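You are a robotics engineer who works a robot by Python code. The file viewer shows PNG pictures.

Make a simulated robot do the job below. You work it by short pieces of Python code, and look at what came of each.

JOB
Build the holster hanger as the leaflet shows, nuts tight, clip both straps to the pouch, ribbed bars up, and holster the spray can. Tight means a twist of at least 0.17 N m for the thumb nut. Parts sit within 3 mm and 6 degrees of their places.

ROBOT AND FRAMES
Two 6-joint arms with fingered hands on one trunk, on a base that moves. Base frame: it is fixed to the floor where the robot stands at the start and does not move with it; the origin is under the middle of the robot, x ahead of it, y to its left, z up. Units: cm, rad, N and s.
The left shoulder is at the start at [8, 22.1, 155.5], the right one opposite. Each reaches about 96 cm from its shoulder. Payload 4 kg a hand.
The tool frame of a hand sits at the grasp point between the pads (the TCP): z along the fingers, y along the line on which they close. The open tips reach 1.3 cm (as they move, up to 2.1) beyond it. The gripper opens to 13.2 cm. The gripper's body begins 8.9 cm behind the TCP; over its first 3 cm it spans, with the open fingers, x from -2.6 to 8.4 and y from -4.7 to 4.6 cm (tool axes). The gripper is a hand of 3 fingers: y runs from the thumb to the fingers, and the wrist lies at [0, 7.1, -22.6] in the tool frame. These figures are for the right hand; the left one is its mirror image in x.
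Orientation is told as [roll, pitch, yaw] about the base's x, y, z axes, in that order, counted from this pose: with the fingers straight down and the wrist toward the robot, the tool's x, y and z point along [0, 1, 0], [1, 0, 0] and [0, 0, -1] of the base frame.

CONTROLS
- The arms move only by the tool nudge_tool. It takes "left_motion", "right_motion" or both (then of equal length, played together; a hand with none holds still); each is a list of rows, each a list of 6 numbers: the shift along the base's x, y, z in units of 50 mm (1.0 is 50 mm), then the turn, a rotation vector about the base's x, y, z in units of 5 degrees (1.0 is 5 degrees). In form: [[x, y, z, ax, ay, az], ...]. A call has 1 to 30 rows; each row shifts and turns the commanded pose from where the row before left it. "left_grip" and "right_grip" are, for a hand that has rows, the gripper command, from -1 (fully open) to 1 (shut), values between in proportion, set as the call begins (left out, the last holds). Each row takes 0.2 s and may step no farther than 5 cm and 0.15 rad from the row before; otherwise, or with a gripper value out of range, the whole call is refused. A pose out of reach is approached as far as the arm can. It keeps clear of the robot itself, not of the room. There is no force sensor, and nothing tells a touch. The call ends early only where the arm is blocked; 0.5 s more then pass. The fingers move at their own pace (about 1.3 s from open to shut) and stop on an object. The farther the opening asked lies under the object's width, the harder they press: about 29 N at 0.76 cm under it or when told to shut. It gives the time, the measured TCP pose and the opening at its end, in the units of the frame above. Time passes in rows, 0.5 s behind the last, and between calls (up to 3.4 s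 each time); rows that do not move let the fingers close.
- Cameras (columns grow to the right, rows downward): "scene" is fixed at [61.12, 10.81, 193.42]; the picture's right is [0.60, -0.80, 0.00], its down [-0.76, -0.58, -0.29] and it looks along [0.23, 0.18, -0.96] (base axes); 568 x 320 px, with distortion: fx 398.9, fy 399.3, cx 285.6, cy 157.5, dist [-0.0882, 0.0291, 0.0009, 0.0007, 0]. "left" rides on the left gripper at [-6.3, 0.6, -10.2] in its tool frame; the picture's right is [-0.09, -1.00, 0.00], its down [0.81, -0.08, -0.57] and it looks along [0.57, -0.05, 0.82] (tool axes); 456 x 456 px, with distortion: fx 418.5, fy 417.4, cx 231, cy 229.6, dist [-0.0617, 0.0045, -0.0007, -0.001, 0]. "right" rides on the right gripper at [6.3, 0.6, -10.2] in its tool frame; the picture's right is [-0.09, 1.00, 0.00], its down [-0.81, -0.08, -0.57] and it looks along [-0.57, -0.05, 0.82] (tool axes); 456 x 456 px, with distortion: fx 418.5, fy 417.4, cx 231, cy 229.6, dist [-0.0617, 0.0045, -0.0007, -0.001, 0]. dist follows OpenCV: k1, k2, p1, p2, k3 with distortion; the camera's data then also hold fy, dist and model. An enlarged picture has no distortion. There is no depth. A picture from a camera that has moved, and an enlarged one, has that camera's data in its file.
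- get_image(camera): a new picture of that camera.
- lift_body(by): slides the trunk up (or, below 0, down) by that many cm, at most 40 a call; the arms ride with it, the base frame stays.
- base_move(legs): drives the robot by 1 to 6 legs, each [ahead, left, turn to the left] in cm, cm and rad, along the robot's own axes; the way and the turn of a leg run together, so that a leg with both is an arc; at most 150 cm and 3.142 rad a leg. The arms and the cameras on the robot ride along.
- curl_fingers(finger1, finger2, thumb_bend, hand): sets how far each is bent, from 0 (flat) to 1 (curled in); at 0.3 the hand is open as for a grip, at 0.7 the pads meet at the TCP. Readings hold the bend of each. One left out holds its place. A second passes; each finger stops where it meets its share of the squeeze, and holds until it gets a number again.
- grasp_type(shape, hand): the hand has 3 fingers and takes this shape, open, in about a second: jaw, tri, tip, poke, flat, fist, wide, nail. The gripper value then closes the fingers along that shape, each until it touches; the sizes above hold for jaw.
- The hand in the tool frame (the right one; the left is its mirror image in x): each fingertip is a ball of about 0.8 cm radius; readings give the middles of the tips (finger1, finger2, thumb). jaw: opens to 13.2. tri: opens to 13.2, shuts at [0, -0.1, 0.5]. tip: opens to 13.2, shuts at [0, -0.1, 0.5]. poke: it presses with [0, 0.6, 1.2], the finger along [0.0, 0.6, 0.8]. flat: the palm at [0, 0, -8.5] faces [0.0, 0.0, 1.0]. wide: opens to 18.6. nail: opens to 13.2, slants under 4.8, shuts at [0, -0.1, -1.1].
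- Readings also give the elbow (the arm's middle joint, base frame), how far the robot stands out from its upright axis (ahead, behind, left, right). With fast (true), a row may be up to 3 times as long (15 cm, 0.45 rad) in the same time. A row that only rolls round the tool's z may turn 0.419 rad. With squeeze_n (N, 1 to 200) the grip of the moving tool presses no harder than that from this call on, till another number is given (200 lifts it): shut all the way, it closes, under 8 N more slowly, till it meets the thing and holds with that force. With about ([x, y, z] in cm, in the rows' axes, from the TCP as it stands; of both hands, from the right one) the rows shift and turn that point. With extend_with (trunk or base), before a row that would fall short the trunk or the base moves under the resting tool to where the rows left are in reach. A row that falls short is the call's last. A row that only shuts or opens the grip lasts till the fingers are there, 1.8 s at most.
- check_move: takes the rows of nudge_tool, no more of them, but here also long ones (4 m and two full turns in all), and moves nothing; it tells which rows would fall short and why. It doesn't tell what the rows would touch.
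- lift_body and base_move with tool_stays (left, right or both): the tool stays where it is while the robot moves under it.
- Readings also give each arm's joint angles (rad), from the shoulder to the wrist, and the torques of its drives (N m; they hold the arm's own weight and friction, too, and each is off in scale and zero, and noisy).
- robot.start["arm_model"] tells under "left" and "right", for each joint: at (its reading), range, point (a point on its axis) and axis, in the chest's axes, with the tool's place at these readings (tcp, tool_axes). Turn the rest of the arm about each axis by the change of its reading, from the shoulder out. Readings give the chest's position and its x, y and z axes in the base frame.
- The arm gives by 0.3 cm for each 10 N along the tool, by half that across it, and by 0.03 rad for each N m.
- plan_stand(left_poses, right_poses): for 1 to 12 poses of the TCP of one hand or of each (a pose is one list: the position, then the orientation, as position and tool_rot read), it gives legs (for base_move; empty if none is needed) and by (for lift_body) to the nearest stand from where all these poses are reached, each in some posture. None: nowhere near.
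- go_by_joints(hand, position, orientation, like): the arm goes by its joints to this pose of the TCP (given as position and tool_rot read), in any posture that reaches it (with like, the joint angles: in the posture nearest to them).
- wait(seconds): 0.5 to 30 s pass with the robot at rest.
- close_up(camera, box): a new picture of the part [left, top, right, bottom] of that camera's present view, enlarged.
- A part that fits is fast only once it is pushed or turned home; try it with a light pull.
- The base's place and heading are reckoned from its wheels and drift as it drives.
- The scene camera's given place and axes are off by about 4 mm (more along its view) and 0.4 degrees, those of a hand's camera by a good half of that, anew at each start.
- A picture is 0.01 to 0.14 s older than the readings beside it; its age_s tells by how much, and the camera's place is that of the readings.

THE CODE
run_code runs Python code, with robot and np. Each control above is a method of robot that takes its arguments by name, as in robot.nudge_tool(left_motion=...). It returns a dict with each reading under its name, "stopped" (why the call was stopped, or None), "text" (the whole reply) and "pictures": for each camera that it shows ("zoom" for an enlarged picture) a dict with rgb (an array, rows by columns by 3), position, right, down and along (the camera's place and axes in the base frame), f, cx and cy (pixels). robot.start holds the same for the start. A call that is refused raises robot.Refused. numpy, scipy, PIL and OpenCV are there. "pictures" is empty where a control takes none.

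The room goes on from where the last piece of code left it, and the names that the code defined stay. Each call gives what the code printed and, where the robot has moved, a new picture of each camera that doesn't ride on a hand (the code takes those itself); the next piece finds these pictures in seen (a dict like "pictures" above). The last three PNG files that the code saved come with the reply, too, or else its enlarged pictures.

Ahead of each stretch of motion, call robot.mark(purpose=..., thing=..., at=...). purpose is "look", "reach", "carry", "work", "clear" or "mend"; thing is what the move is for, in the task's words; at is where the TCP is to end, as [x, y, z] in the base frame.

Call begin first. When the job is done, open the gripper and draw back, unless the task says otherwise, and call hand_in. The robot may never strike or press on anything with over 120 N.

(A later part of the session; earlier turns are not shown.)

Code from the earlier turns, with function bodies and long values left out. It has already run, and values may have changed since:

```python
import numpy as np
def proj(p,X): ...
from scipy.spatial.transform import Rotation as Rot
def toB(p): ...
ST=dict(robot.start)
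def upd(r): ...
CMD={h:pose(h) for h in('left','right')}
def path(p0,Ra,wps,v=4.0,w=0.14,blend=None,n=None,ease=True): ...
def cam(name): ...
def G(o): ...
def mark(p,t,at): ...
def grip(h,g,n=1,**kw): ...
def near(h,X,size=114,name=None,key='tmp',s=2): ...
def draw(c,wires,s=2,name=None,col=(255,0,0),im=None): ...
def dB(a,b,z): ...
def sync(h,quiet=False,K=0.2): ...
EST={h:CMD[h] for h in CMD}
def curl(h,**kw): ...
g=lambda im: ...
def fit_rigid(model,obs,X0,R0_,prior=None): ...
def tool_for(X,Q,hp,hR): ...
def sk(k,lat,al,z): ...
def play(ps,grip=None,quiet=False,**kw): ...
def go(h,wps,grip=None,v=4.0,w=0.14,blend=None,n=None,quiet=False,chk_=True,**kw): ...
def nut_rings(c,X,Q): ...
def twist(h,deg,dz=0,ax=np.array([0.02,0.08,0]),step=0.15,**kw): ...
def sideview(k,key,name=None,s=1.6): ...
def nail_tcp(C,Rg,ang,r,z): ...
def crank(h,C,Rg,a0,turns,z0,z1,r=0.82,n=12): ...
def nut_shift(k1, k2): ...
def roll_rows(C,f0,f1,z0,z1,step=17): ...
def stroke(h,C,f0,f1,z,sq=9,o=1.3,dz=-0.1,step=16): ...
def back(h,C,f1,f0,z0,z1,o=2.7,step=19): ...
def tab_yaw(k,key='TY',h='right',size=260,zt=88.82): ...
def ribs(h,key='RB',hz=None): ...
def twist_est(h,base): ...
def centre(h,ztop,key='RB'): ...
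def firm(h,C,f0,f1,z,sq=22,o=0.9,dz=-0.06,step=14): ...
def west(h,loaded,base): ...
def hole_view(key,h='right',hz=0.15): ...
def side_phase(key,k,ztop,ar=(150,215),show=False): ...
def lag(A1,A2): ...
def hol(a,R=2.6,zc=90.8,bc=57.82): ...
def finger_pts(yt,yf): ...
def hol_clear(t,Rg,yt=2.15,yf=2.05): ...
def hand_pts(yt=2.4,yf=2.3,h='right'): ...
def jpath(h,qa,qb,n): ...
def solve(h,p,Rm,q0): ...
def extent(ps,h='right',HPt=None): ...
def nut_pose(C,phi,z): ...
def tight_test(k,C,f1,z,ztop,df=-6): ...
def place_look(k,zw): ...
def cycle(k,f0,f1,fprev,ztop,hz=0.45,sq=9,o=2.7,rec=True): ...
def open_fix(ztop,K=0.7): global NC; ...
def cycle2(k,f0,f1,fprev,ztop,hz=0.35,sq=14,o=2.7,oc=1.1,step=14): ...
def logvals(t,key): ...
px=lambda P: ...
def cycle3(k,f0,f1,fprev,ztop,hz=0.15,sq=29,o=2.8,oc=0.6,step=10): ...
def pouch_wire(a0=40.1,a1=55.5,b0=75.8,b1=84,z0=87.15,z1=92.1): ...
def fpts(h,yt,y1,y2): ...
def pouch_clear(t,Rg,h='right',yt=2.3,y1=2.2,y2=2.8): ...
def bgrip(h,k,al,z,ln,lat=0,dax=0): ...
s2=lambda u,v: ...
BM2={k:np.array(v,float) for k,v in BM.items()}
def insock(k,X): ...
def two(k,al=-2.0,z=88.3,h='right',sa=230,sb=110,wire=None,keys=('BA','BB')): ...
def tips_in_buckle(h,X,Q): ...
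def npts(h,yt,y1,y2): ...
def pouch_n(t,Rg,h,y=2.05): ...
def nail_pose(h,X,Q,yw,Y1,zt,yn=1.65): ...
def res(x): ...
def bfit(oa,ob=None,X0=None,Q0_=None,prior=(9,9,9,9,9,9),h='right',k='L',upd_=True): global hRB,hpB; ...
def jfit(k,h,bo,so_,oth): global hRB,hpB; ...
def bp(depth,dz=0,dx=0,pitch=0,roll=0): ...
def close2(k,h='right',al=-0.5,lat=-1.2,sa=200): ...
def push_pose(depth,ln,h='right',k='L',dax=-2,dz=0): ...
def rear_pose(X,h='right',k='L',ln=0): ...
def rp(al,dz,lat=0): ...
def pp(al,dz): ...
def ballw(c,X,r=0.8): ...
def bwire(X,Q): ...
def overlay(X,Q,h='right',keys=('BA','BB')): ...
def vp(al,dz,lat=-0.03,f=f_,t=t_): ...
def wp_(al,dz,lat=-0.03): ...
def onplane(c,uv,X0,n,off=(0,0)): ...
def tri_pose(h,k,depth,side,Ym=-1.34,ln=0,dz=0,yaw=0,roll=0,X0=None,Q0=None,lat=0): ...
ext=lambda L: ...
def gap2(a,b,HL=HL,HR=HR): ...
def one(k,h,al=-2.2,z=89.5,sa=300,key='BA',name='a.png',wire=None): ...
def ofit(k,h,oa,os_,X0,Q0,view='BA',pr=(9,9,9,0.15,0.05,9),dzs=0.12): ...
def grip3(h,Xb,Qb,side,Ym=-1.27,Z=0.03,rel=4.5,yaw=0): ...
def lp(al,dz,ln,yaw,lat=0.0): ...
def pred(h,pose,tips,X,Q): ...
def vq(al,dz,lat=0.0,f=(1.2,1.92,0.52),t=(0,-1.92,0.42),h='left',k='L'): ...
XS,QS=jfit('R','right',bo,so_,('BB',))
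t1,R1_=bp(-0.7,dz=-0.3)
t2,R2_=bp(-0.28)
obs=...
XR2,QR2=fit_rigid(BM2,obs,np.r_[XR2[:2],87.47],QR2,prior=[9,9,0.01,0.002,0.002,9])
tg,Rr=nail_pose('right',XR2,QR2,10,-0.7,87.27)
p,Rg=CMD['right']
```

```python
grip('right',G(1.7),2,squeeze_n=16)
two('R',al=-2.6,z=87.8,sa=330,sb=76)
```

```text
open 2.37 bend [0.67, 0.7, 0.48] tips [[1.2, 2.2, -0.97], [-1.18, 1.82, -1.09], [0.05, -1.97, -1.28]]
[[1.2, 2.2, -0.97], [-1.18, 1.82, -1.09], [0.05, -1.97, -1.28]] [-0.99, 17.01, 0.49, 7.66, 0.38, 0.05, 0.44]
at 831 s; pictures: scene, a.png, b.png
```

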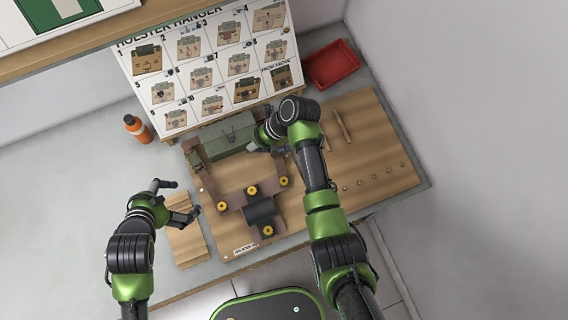

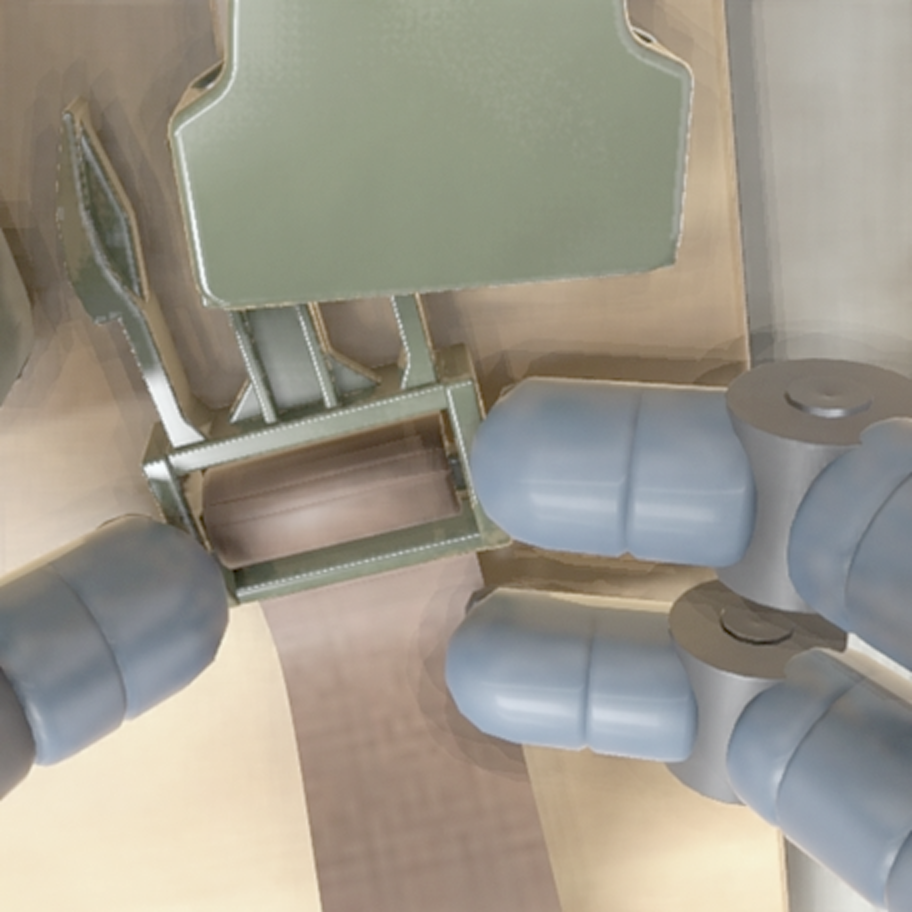

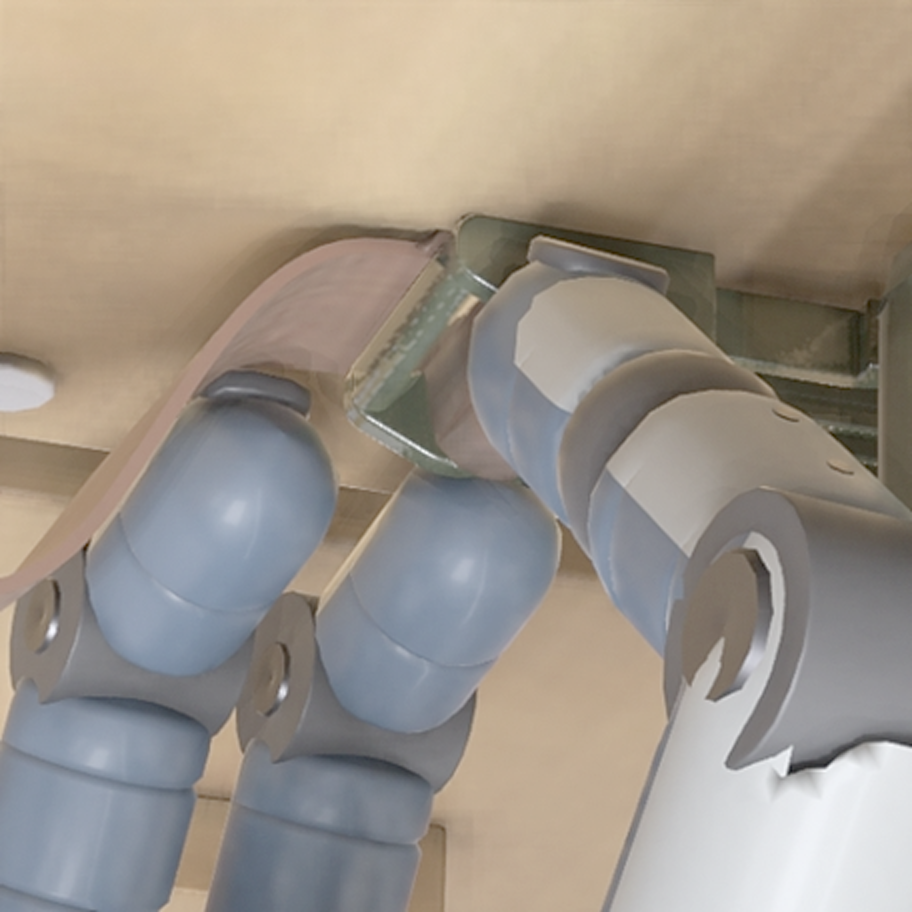

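```python
obs=[(cam('BA'),k_,s2(*v)) for k_,v in {'fL':(143,466),'fR':(472,379),'baR':(512,543),'fbR':(465,344),'shL':(96,324),'ptL':(68,113)}.items()]
XR2,QR2=fit_rigid(BM2,obs,XR2,QR2,prior=[9,9,0.02,0.01,0.01,9]); print(insock('R',XR2),tips_in_buckle('right',XR2,QR2).tolist())
p,Rm=EST['right']; hpB=Rm.T@(XR2-p-[0,0,0.08]); hRB=Rm.T@QR2
p,Rg=CMD['right']; t1,R1_=bp(-0.6,dz=-1.25,dx=-0.45); t2,R2_=bp(-0.5,dz=-0.05)
Rh=Rot.from_matrix(np.array([Rg,R2_])).mean().as_matrix(); ub=QR2[:,1]
wps=[(p-0.15*ub+[0,0,0.4],Rg,0.5),(p-1.0*ub+[0,0,0.65]+dB(0.2,0,0),Rh),(t1,R1_),(t2,R2_)]
ps=path(p,Rg,wps,v=0.7,w=0.06,blend=0.6)
for a_,b_ in ps: print(((a_+b_@(hpB+hRB@[0,3.18,0])-XS)@QS).round(2),pouch_n(a_,b_,'right',1.97))
```

```text
pos [57.3   74.756 87.45 ] rot deg [0.426 0.339 0.67 ] res [-0.4 -0.6  0.8 -0.6  0.7  2.8  0.1 -1.  -0.4  1.1 -0.6 -0.7]
[-1.38 -1.88 87.45] [[2.28, -0.83, 0.81], [1.48, -3.1, 0.93], [-2.03, -1.2, 1.08]]
[-1.8   1.   -1.86] 0.59
[-1.46  0.64 -1.64] 0.76
[-1.    0.19 -1.51] 0.94
[-0.67 -0.28 -1.36] 1.12
[-0.37 -0.58 -1.06] 1.27
[-0.15 -0.53 -0.47] 1.42
[ 0.   -0.5  -0.07] 1.58
at 831 s; pictures: none, as the robot has not moved
```

```python
mark('carry','right buckle',bp(0.55)[0])
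play({'right':ps},quiet=True); sync('right')
def seeR(al=-1.5,sa=260):
    near('right',sk('R',0,al,89.7),sa,key='CA'); sync('left',True,K=0); near('left',sk('R',-0.8,-1.9,89.5),76,key='CB')
    for key,nm in(('CA','a.png'),('CB','b.png')):
        c=cam(key); c['rgb']=g(c['rgb']); draw(c,[],s=2,name=nm)
    print(ST['right_fingertips'])
seeR()
```

```text
right at [57.889 71.335 89.336] phi -20.6 miss [ 0.082  0.001 -0.11 ] (cam-tcp [ 0.066  0.151 -0.085] ) rot [ 0.002  0.    -0.003] open 1.88 chest 146.6
[[1.24, 2.1, -0.91], [-1.22, 1.23, -1.34], [0.04, -1.73, -1.37]]
at 833 s; pictures: scene, a.png, b.png
```

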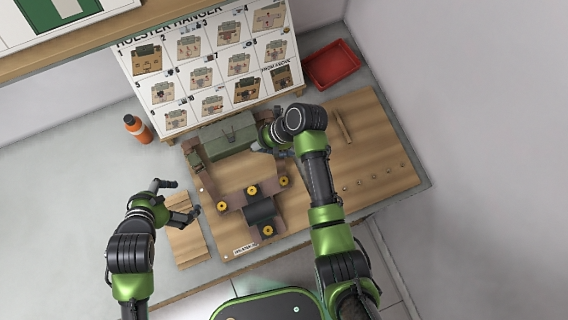

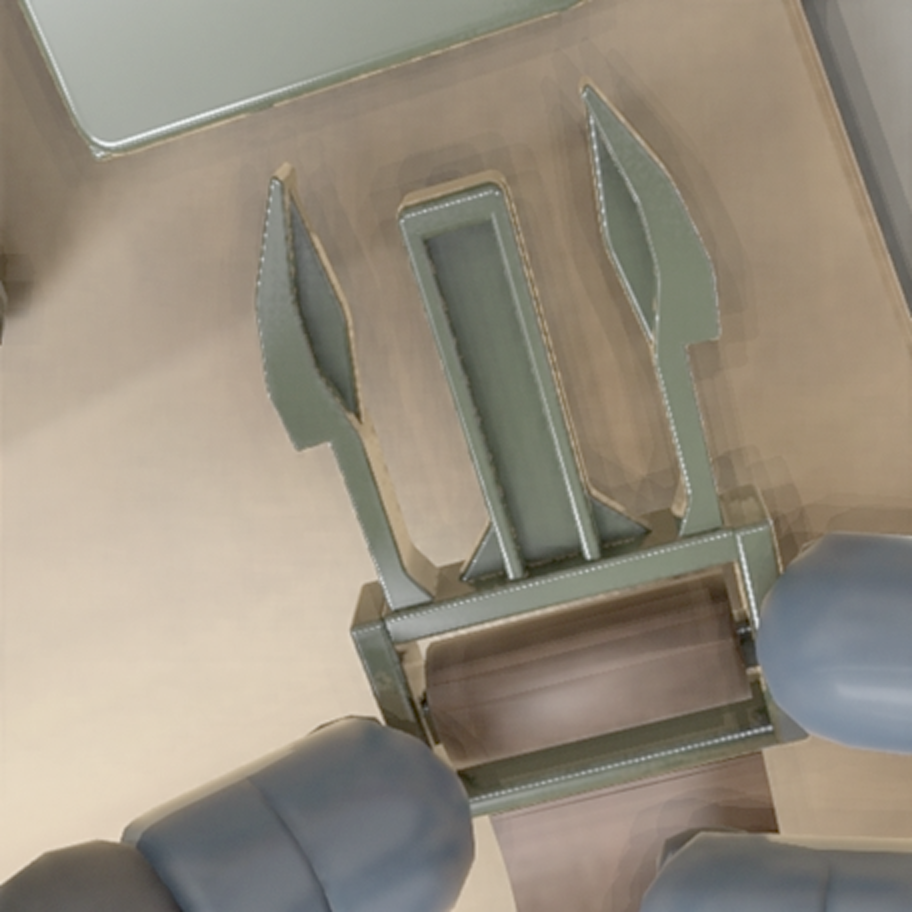

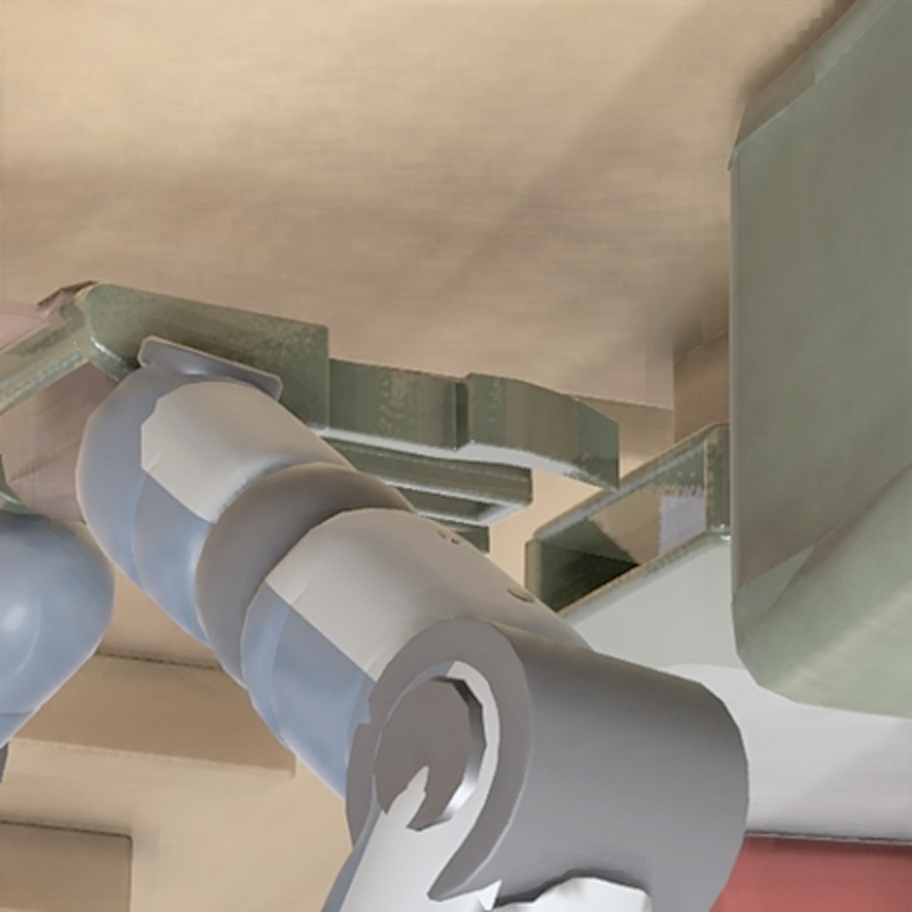

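```python
oa={'fL':(351,628),'fR':(773,521),'baR':(806,736),'shL':(297,450),'shR':(720,338),'ptL':(276,179),'ptR':(586,92),'pbL':(287,164),'fbL':(363,583),'fbR':(755,485)}
bo=[('CA',k_,v) for k_,v in oa.items()]+[('CB',k_,v) for k_,v in {'fbL':(327,326),'fL':(329,425),'sbL':(470,373),'shL':(468,447),'pbL':(619,426),'ptL':(618,490)}.items()]
so_=[('CA','cL',(98,154)),('CB','mL',(719,479))]
XS4,QS4=jfit('R','right',bo,so_,('CB',)); print(toB(XS4),toB(XS))
c=cam('CB'); p,Rm=EST['right']
o=np.array([0,0]); 
for m in([-1.645,0,-0.5],[-1.645,0,0.5],[1.645,0,-0.5],[1.645,0,0.5],[-1.42,0,-0.36],[-1.42,0,0.36]): print(m,(proj(c,XS4+QS4@m)*2+.5).round())
```

```text
res [ 0.3  0.9 -2.4 -0.2  1.5  3.2  1.5  0.3 -1.4 -1.1  1.  -1.1 -0.3 -2.7  1.   0.1 -1.3  1.8 -1.6 -1.  -0.2 -1.3 -2.2 -1.6  0.2  2.   0.8 -2.3 -0.7  1.6 -0.1
  1.3  1.3  0.9  2.2  0.2] socket shift [-0.13  0.18  0.01] cam off [-4.2  0.6]
tip mid [ 0.27 -0.53 -0.41] tipL [-0.77 -0.5  -0.35] tipR [ 1.32 -0.56 -0.47] front [ 0.18 -3.71 -0.29] pitch,roll,yaw [-2.3  3.3 -1.7]
[[2.02, -0.73, 1.15], [0.75, -3.04, 1.41], [-1.97, -1.34, 1.32]]
[58.857 76.544 89.513] [58.872 76.529 89.525]
[-1.645, 0, -0.5] [744. 421.]
[-1.645, 0, 0.5] [745. 533.]
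[1.645, 0, -0.5] [545. 537.]
[1.645, 0, 0.5] [544. 644.]
[-1.42, 0, -0.36] [730. 445.]
[-1.42, 0, 0.36] [730. 525.]
at 833 s; pictures: none, as the robot has not moved
```

```python
XS,QS=XS4,QS4
t,Rg=bp(-0.2,dz=0.02); print(toB(t),toB(Rg[:,2]),pouch_n(*bp(0.6),'right',1.75),pouch_n(*bp(0.6),'right',2.5))
go('right',[(t,Rg)],v=0.45,w=0.05,blend=0)
seeR(al=-1.0,sa=260)
```

```text
[57.81  71.674 89.569] [ 0.072  0.024 -0.997] 0.83 0.6
right at [57.811 71.651 89.582] phi -19.0 miss [ 0.003 -0.117  0.065] (cam-tcp [-0.013  0.227 -0.032] ) rot [ 0.003  0.002 -0.   ] open 1.9 chest 146.6
[[1.24, 2.1, -0.91], [-1.15, 1.38, -1.2], [-0.06, -1.77, -1.27]]
at 834 s; pictures: scene, a.png, b.png
```

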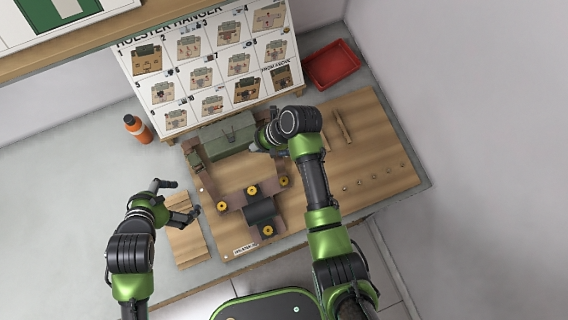

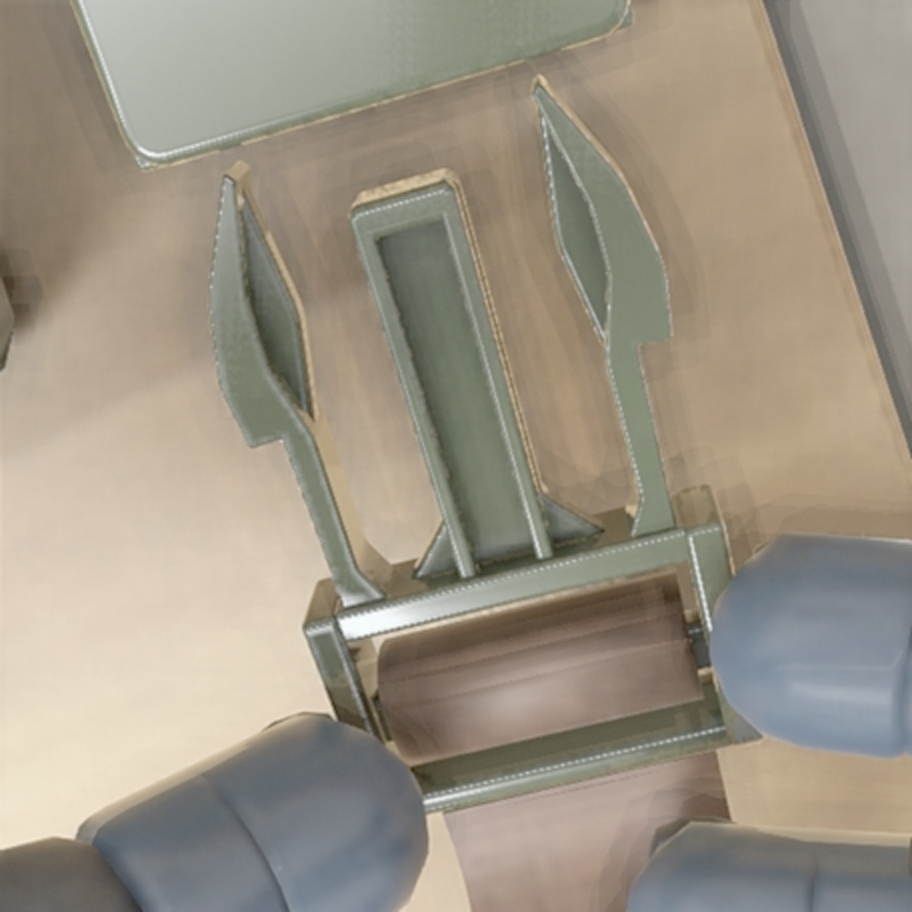

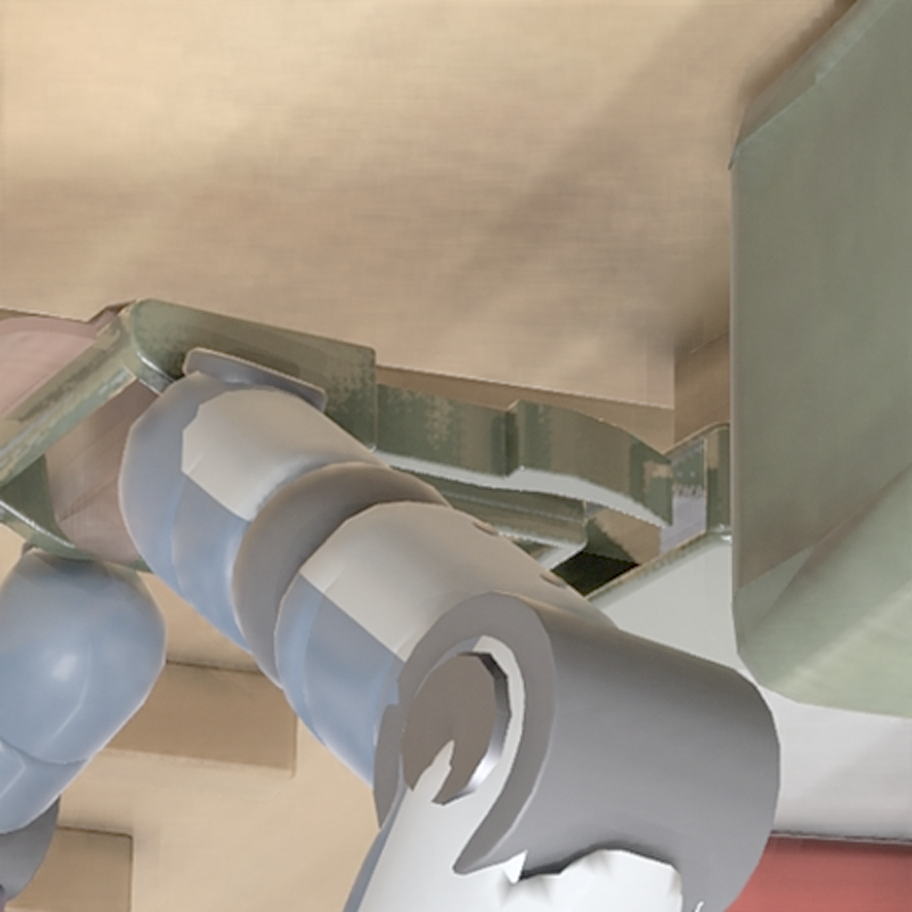

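```python
oa={'fL':(304,628),'fR':(723,521),'baR':(760,738),'shL':(249,447),'shR':(672,338),'ptL':(229,177),'ptR':(537,88),'pbL':(242,161),'fbL':(318,580),'fbR':(708,485)}
bo=[('CA',k_,v) for k_,v in oa.items()]+[('CB',k_,v) for k_,v in {'fbL':(374,349),'fL':(375,447),'sbL':(519,401),'shL':(518,472),'pbL':(671,461),'ptL':(669,526)}.items()]
so_=[('CA','cL',(140,163)),('CA','cR',(634,20)),('CB','mL',(719,479))]
XS4,QS4=jfit('R','right',bo,so_,('CB',)); print(toB(XS4),toB(XS))
c=cam('CB')
for m in([-1.645,0,0],[-1.04,-0.27,-0.28],[-1.04,-0.27,0.28]): print(m,(proj(c,XS4+QS4@m)*2+.5).round())
```

```text
res [-0.1 -0.5 -1.3 -0.4  1.2  2.9  1.7  0.3 -1.4 -1.6  0.8 -1.5  0.  -1.5  0.5  0.5 -1.8  2.3 -1.2 -0.9 -0.6 -1.  -1.8 -1.9 -0.1  1.8  0.3 -1.8 -0.8  2.   0.7
  0.7  1.3  1.2  0.1 -0.1  2.4  0.1] socket shift [-0.08  0.17 -0.03] cam off [-3.6  1.3]
tip mid [-0.09 -0.21  0.04] tipL [-1.13 -0.21  0.03] tipR [ 0.96 -0.21  0.04] front [-0.1  -3.39  0.06] pitch,roll,yaw [-0.4 -0.4 -0.1]
[[2.08, -0.75, 1.14], [0.99, -3.01, 1.27], [-1.95, -1.46, 1.25]]
[58.907 76.539 89.469] [58.857 76.544 89.513]
[-1.645, 0, 0] [742. 473.]
[-1.04, -0.27, -0.28] [676. 458.]
[-1.04, -0.27, 0.28] [676. 520.]
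at 834 s; pictures: none, as the robot has not moved
```

```python
XS,QS=XS4,QS4; u=QS[:,1]; p,Rg=CMD['right']
mark('work','right buckle',p+0.85*u)
base_t=np.array(ST['right_joint torques'])
go('right',[(p+0.85*u+0.06*QS[:,0]+[0,0,-0.01],Rg)],v=0.43,blend=0)
seeR(al=-1.4,sa=300); print(west('right',ST['right_joint torques'],base_t))
```

```text
right at [58.007 72.462 89.578] phi -19.1 miss [-0.053 -0.074  0.031] (cam-tcp [ 0.106  0.103 -0.054] ) rot [ 0.003  0.001 -0.   ] open 1.9 chest 146.6
[[1.24, 2.1, -0.91], [-1.15, 1.38, -1.2], [-0.06, -1.74, -1.29]]
[ 1.44  0.55 -0.71  0.07 -0.05  0.05]
at 835 s; pictures: scene, a.png, b.png
```

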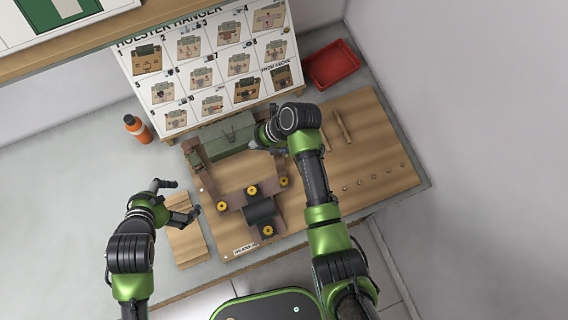

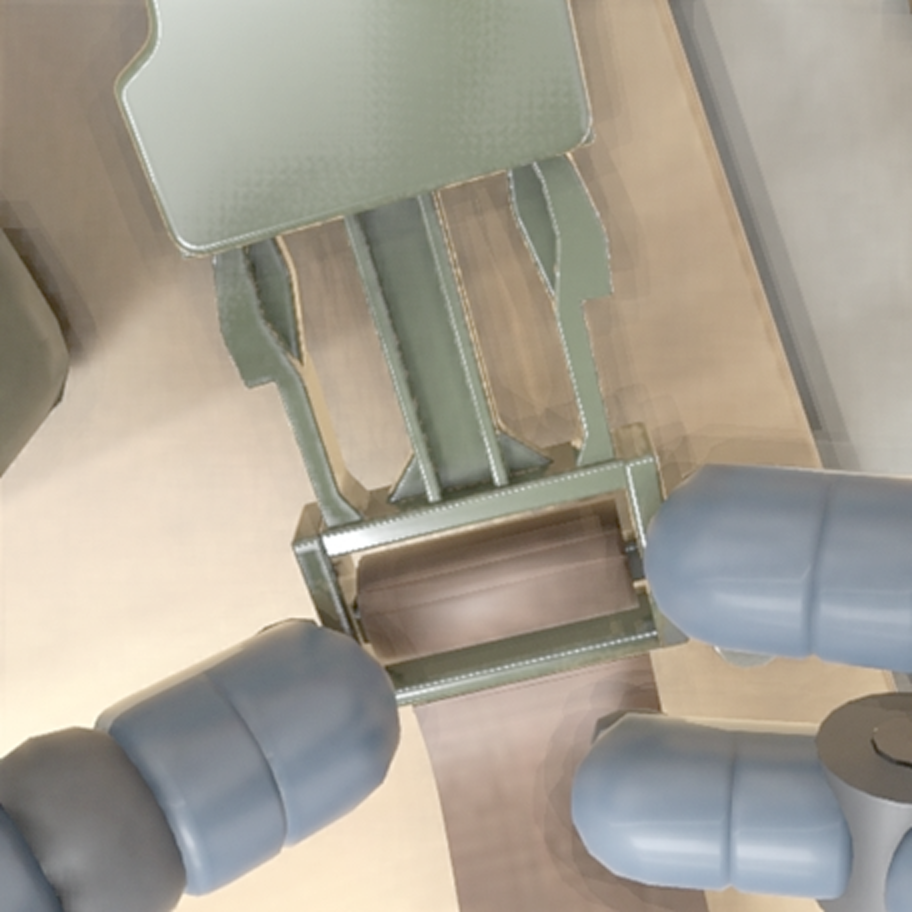

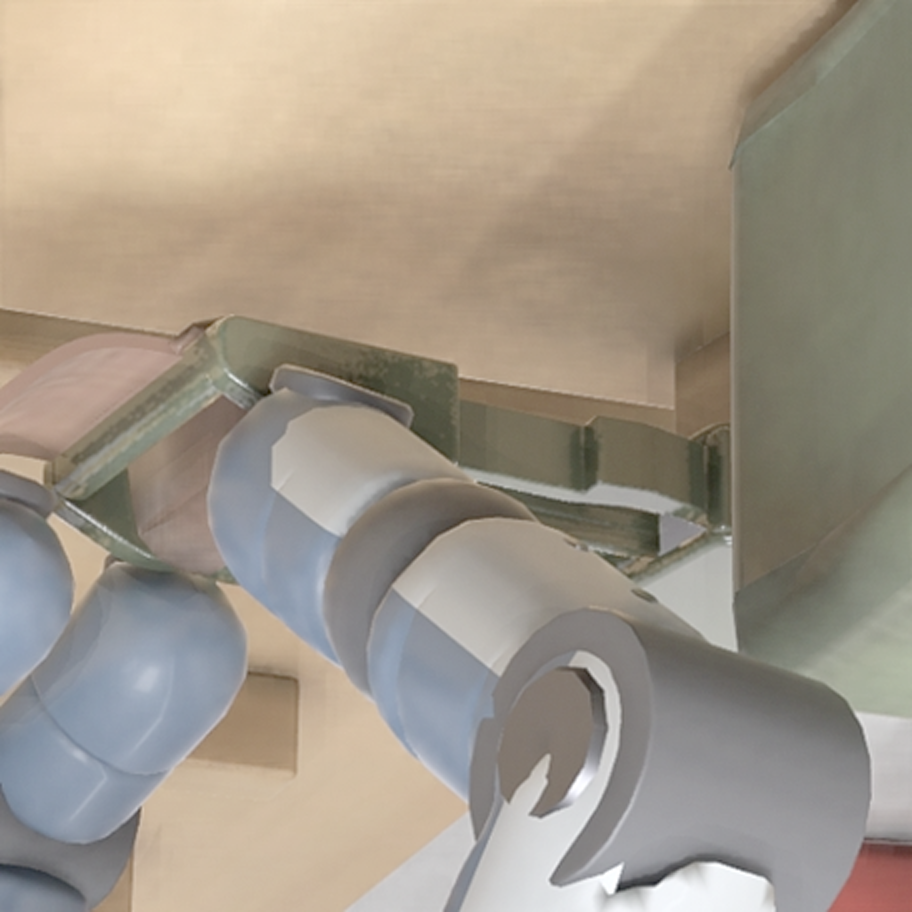

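```python
p,Rm=CMD['right']; piv=XS+QS@[0,0.3,0]; Rr_=Rot.from_rotvec(QS[:,0]*np.radians(-4.5)).as_matrix()
go('right',[(piv+Rr_@(p-piv),Rr_@Rm)],v=0.3,w=0.06,blend=0)
grip('right',G(4.6),1)
tv,Rv=vq(-5.42,0.62,-0.02,h='right',k='R'); print(toB(tv),toB(Rv[:,1]))
mark('reach','right buckle',tv)
p,Rm=CMD['right']
go('right',[(p+[0,0,0.6]-0.2*u,Rm,0.7),(tv,Rv)],v=0.8,w=0.14,blend=0.5)
curl('right',finger1=0.515,finger2=0.585,thumb_bend=0.585)
two('R',al=-2.6,z=89.8,sa=330,sb=76)
```

```text
right at [58.009 72.489 89.949] phi -18.7 miss [-0.011  0.024  0.1  ] (cam-tcp [-0.006  0.189 -0.122] ) rot [ 0.005 -0.     0.001] open 1.92 chest 146.6
open 4.58 bend [0.6, 0.6, 0.48] tips [[1.16, 3.05, -1.1], [-1.17, 3.15, -1.1], [0.02, -3.06, -1.18]]
[57.855 71.803 90.555] [0.991 0.128 0.024]
sim right rows 5 worst 0.00 margin 0.20 jump 0.12 q [ 0.004  0.505  0.     1.106  0.654 -1.803  1.353]
right at [57.86  71.807 90.547] phi 7.3 miss [ 0.028  0.02  -0.039] (cam-tcp [-0.11  -0.058  0.031] ) rot [-0.003  0.001 -0.   ] open 4.6 chest 146.6
open 3.92 bend [0.6, 0.67, 0.58] tips [[1.2, 2.67, -0.23], [-1.2, 1.63, -0.29], [0.01, -2.57, 0.17]]
[[1.2, 2.67, -0.23], [-1.2, 1.63, -0.29], [0.01, -2.57, 0.17]] [-1.08, 18.38, 0.14, 8.26, 0.59, -0.06, 0.37]
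at 840 s; pictures: scene, a.png, b.png
```

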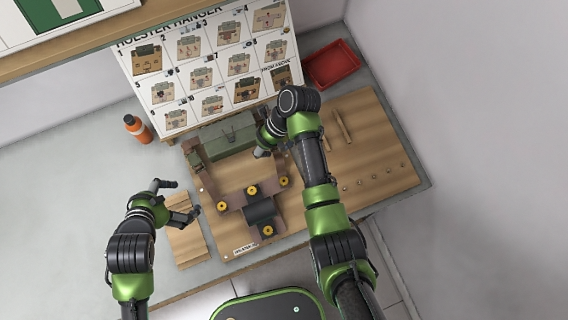

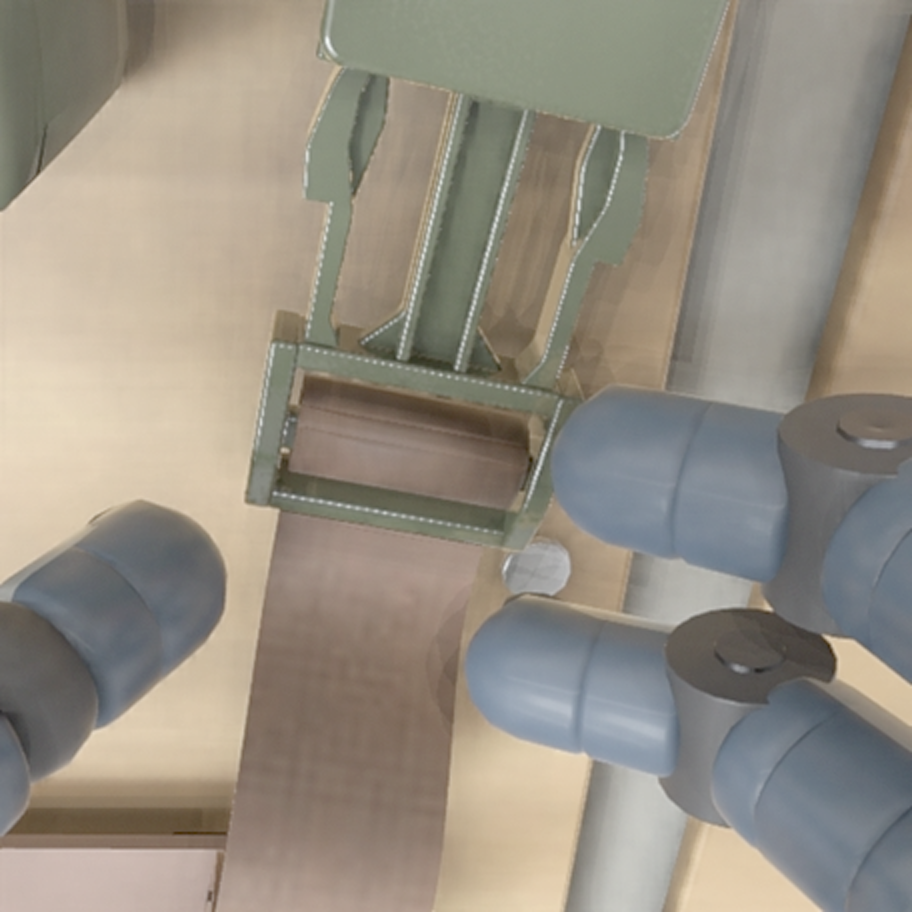

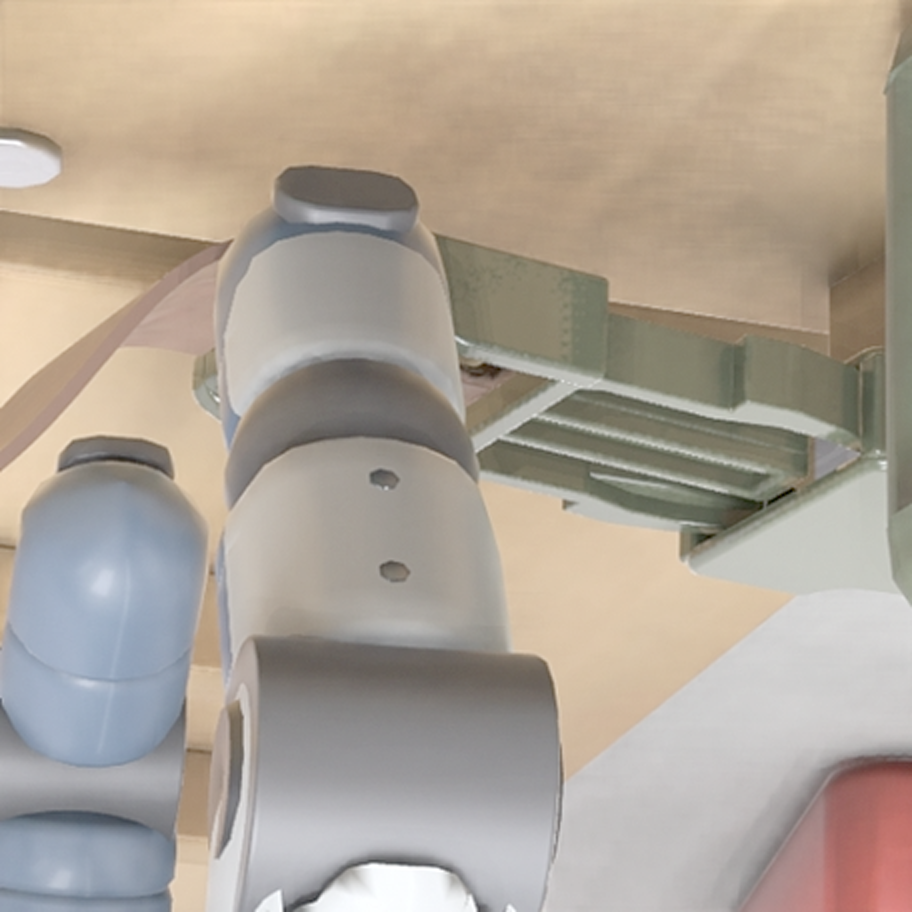

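```python
upd(robot.wait(seconds=1.3)); print(ST['right_bend'])
two('R',al=-2.6,z=89.8,sa=330,sb=76)
```

```text
[0.51, 0.58, 0.58]
[[1.19, 3.99, 0.53], [-1.2, 2.84, 0.49], [0.04, -2.88, 0.47]] [-1.88, 19.27, 0.77, 8.91, 0.69, -0.05, 0.45]
at 841 s; pictures: scene, a.png, b.png
```

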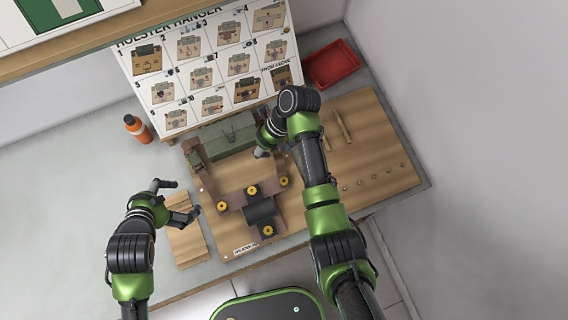

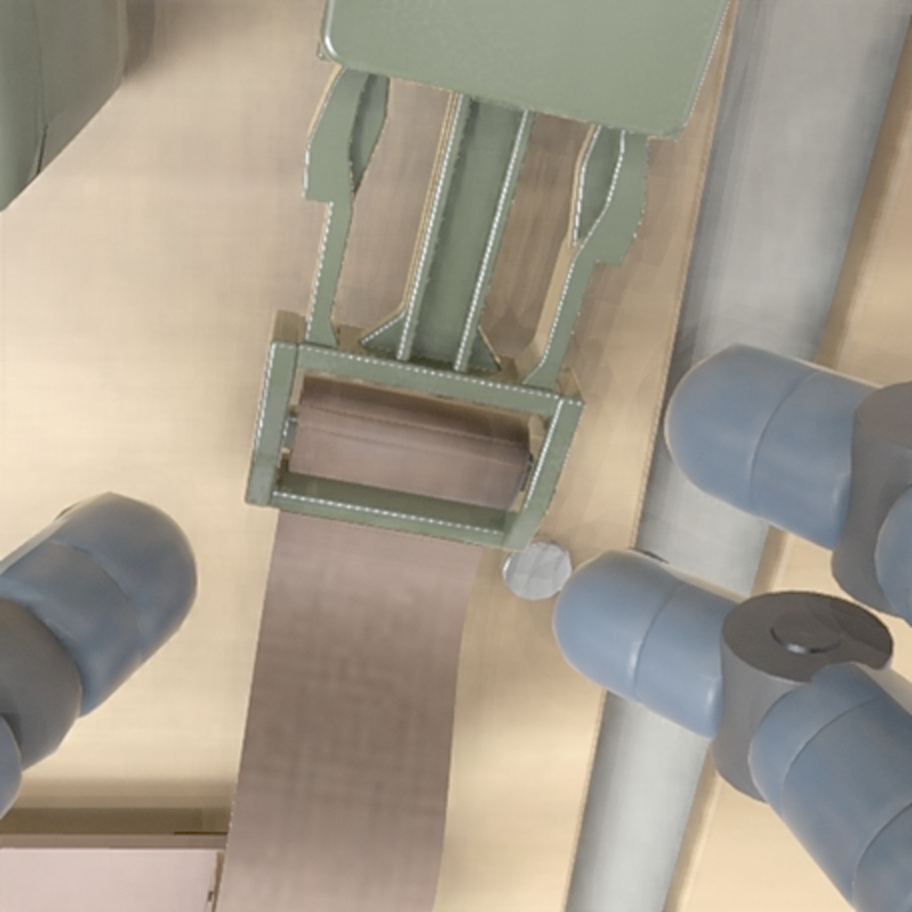

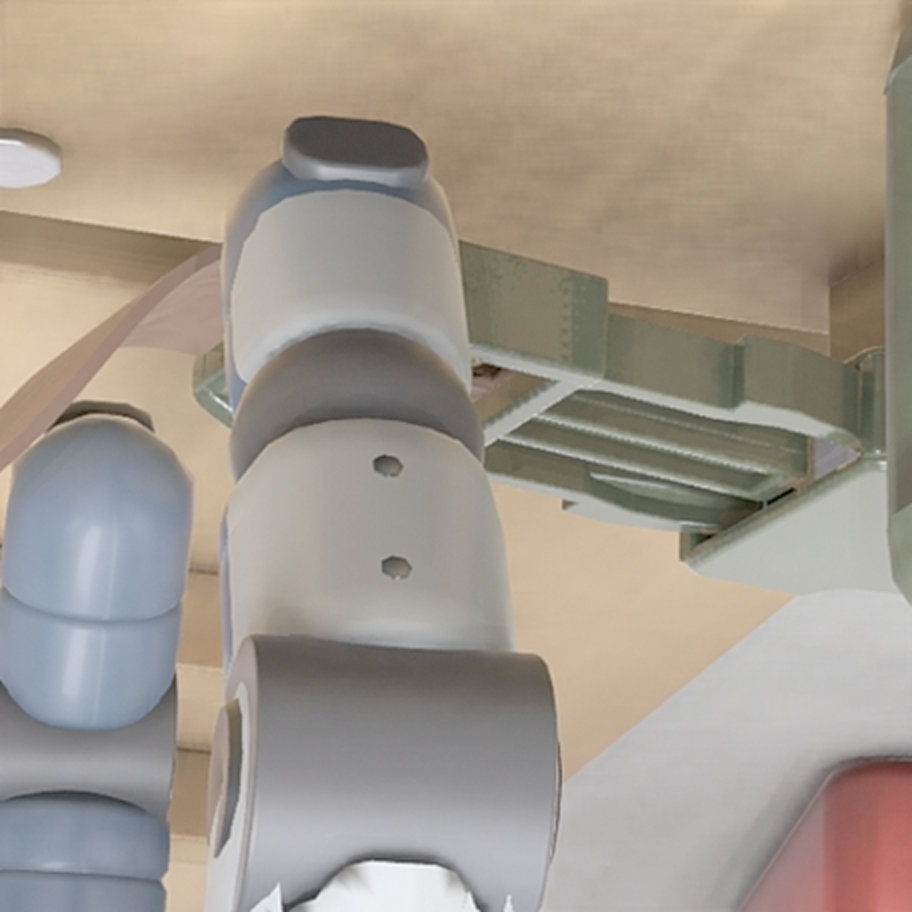

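```python
oa={'fL':(271,342),'fR':(584,402),'baL':(245,501),'baR':(525,551),'shL':(304,197),'shR':(621,265),'fbL':(277,309),'fbR':(574,368)}
Xb,Qb,XSr,QSr=ofit('R','right',oa,{'cL':(320,53),'cR':(684,135)},XS+QS@[0,-2.6,0.0],QS)
p,Rm=EST['right']; hpB=Rm.T@(Xb-p); hRB=Rm.T@Qb
bo=[('BA',k_,v) for k_,v in oa.items()]+[('BB',k_,v) for k_,v in {'fbL':(607,280),'fL':(605,378),'sbL':(746,338),'shL':(744,405),'baR':(192,395)}.items()]
so_=[('BA','cL',(320,53)),('BA','cR',(684,135)),('BB','mL',(874,405)),('BB','mR',(682,517))]
XS4,QS4=jfit('R','right',bo,so_,('BB',)); X7=p+Rm@hpB; Q7=Rm@hRB
print(toB(XS4),((X7+Q7@[0,-2.14,0]-XS4)@QS4).round(2))
for X,Q in((Xb,Qb),(X7,Q7)): print(pred('right',(p,Rm),[[-1.22,1.92,0.52],[0,-1.92,0.42]],X,Q))
```

```text
res [ 0.2 -0.9  0.2 -0.3  0.1  1.2 -0.6  0.8 -0.2  1.  -0.3  0.6  0.4 -1.2  0.2 -1.1  0.2 -0.2 -0.2  0.2] socket [58.86 76.52 89.6 ]
tip [-0.03  0.51  0.02] front [-0.02 -2.67 -0.22] rear [-0.02 -4.8  -0.37] pitch,roll,yaw [ 4.1 -0.8  0.1]
[[3.33, 0.21, 0.66], [2.94, -2.4, 0.89], [-2.89, -2.91, 0.88]]
res [ 0.9 -0.7  0.6 -1.3 -0.7  2.8 -1.2  0.7  1.2  0.5  0.3 -0.5 -0.5 -0.7 -1.  -1.7  0.8 -1.4 -2.  -2.9  2.   2.5  0.9  0.6 -2.6  1.3  0.8  0.6 -0.2  0.3  2.1
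 -0.5 -1.2  0.4] socket shift [-0.11  0.14  0.06] cam off [-3.4 -0.4]
tip mid [-0.01  0.53  0.03] tipL [-1.05  0.54  0.05] tipR [1.04 0.52 0.  ] front [-0.04 -2.64 -0.14] pitch,roll,yaw [ 3.   1.3 -0.5]
[[3.3, 0.22, 0.77], [2.93, -2.4, 0.93], [-2.89, -2.96, 0.7]]
[58.867 76.509 89.559] [-0.06 -4.78 -0.27]
[[2.07, -2.7, 0.87], [-1.96, -2.66, 0.92]]
[[2.06, -2.7, 0.88], [-1.97, -2.71, 0.78]]
at 841 s; pictures: none, as the robot has not moved
```

```python
XS,QS=(XSr+XS4)/2,QSr; u=QS[:,1]; p,Rg=CMD['right']
go('right',[(p+[0,0,-0.68]-0.05*QS[:,0]+0.03*u,Rg)],v=0.4,blend=0)
curl('right',finger2=0.641,thumb_bend=0.641)
T=np.array(ST['right_fingertips']); print(np.linalg.norm(T[1]-T[2])/2)
two('R',al=-2.6,z=89.6,sa=330,sb=76)
```

```text
right at [57.815 71.835 89.862] phi 7.4 miss [-0.007 -0.047 -0.027] (cam-tcp [-0.084  0.079 -0.041] ) rot [-0.004 -0.001  0.   ] open 5.45 chest 146.6
open 4.49 bend [0.51, 0.66, 0.64] tips [[1.19, 3.99, 0.53], [-1.22, 1.39, 0.54], [0.0, -1.91, 0.38]]
1.7609656441850305
[[1.19, 3.99, 0.53], [-1.22, 1.39, 0.54], [0.0, -1.91, 0.38]] [-1.67, 19.78, 0.51, 8.99, 0.64, 0.25, 0.35]
at 843 s; pictures: scene, a.png, b.png
```

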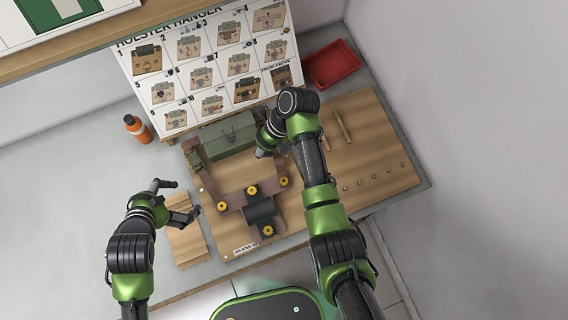

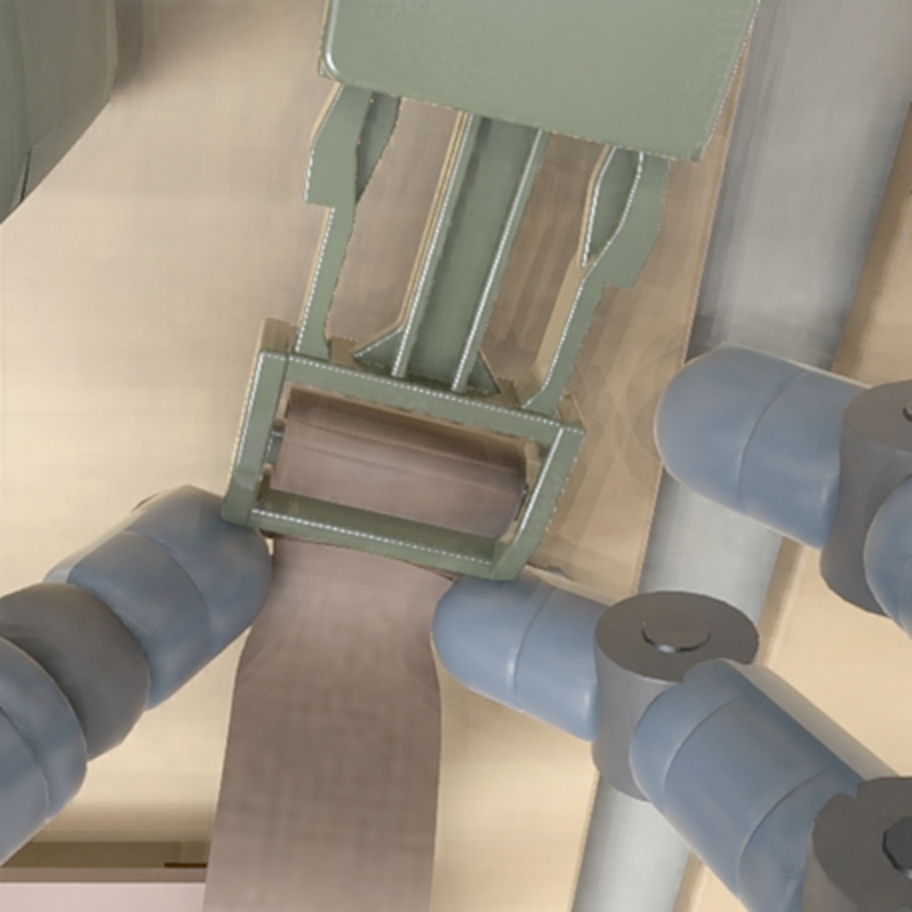

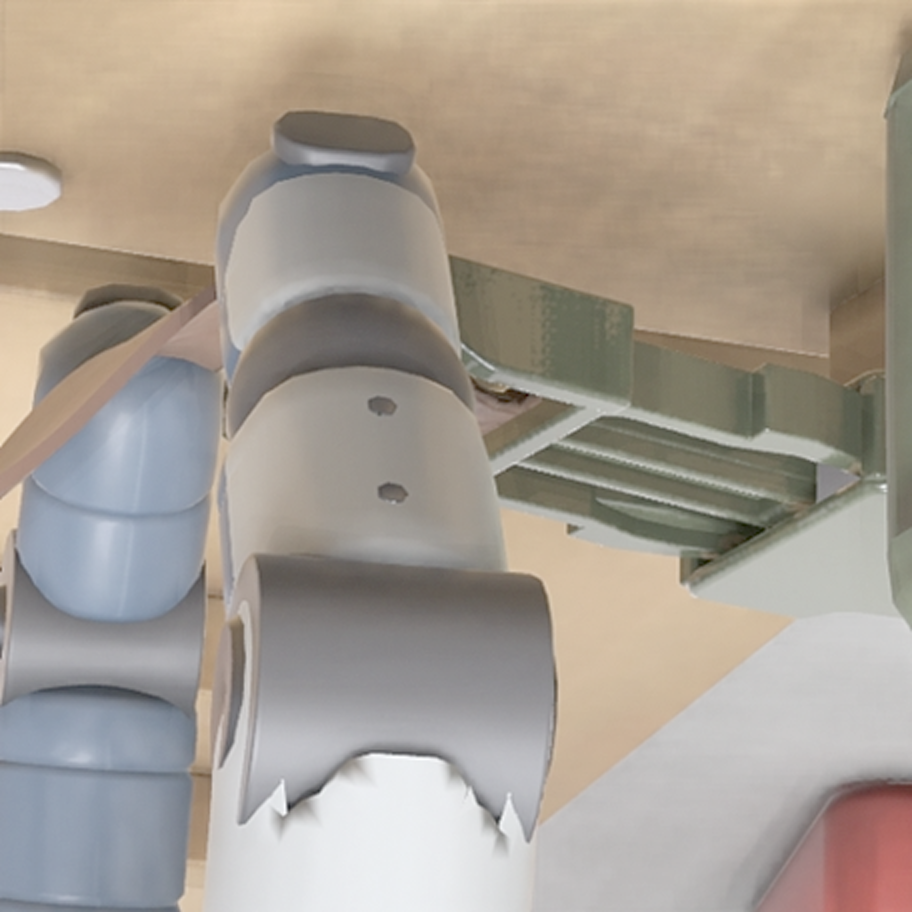

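```python
oa={'fL':(258,351),'fR':(585,430),'baL':(220,518),'baR':(514,581),'shL':(307,202),'shR':(634,289),'fbL':(267,317),'fbR':(574,394)}
Xb,Qb,XSr,QSr=ofit('R','right',oa,{'cL':(320,72),'cR':(702,158)},Xb,Qb)
p,Rm=EST['right']; hpB=Rm.T@(Xb-p); hRB=Rm.T@Qb
bo=[('BA',k_,v) for k_,v in oa.items()]+[('BB',k_,v) for k_,v in {'fbL':(633,306),'fL':(630,406),'sbL':(766,365),'shL':(764,432)}.items()]
so_=[('BA','cL',(320,72)),('BA','cR',(702,158)),('BB','mL',(874,428)),('BB','mR',(682,540))]
XS4,QS4=jfit('R','right',bo,so_,('BB',)); X7=p+Rm@hpB; Q7=Rm@hRB
print(toB(XS4),((X7+Q7@[0,-2.14,0]-XS4)@QS4).round(2)); T=p+np.array(ST['right_fingertips'])@Rm.T; print(((T-XS4)@QS4).round(2).tolist(),((T-XSr)@QSr).round(2).tolist())
```

```text
res [ 1.5 -0.4  0.7 -0.1  0.9  1.1 -1.4  1.1 -1.3  0.2 -0.4  0.8 -0.1 -1.3  0.1 -1.3  0.1 -0.1 -0.   0.1] socket [58.92 76.51 89.57]
tip [0.06 0.62 0.04] front [-0.11 -2.55 -0.18] rear [-0.23 -4.69 -0.31] pitch,roll,yaw [ 3.6 -0.1 -3.1]
[[3.29, 0.26, 0.0], [1.7, -2.9, 0.16], [-1.82, -2.91, 0.23]]
res [ 2.1 -0.9  0.8 -0.7  0.5  2.6 -1.5  2.3 -0.3 -1.  -0.6 -0.3 -0.3 -0.7 -0.7 -0.8 -0.5 -0.4 -1.4 -3.   1.   2.6  0.7  0.6  0.8  0.4 -0.7 -0.2  1.5 -0.3 -1.4
  0.5] socket shift [-0.05  0.13 -0.01] cam off [-2.4  1. ]
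tip mid [0.07 0.63 0.01] tipL [-0.97  0.69  0.02] tipR [ 1.11  0.56 -0.  ] front [-0.13 -2.55 -0.09] pitch,roll,yaw [ 1.8  0.5 -3.5]
[[3.29, 0.28, 0.06], [1.71, -2.89, 0.09], [-1.82, -2.91, 0.13]]
[58.928 76.494 89.486] [-0.26 -4.68 -0.17]
[[3.17, -2.47, -0.07], [1.4, -5.54, -0.12], [-2.12, -5.35, -0.05]] [[3.19, -2.47, -0.15], [1.43, -5.55, -0.2], [-2.09, -5.36, -0.13]]
at 843 s; pictures: none, as the robot has not moved
```

```python
XS,QS=(XSr+XS4)/2,QSr; u=QS[:,1]; p,Rg=CMD['right']
p1=p+0.27*QS[:,0]+0.08*u+[0,0,0.15]; tgt=p+0.31*QS[:,0]+2.95*u+[0,0,0.3]
print(pouch_clear(tgt,Rg,'right',2.1,4.0,1.6))
mark('work','right buckle',tgt)
base_t=np.array(ST['right_joint torques'])
play({'right':[(p1,Rg),(tgt,Rg)]},quiet=True); sync('right',K=0)
one('R','right',al=0.2,z=89.6,sa=300); print(west('right',ST['right_joint torques'],base_t))
```

```text
0.55
right at [58.629 74.688 90.162] phi 7.5 miss [-0.128 -0.066 -0.019] (cam-tcp [-0.002  0.141  0.025] ) rot [-0.003  0.001  0.002] open 4.86 chest 146.6
[[1.19, 3.99, 0.53], [-1.21, 2.22, 0.49], [-0.02, -2.31, 0.48]] [0.16, 23.24, 0.25, 9.62, 0.07, 0.85, 0.13]
[ 2.18  3.88 -1.56  0.01 -0.02 -0.05]
at 844 s; pictures: scene, a.png
```

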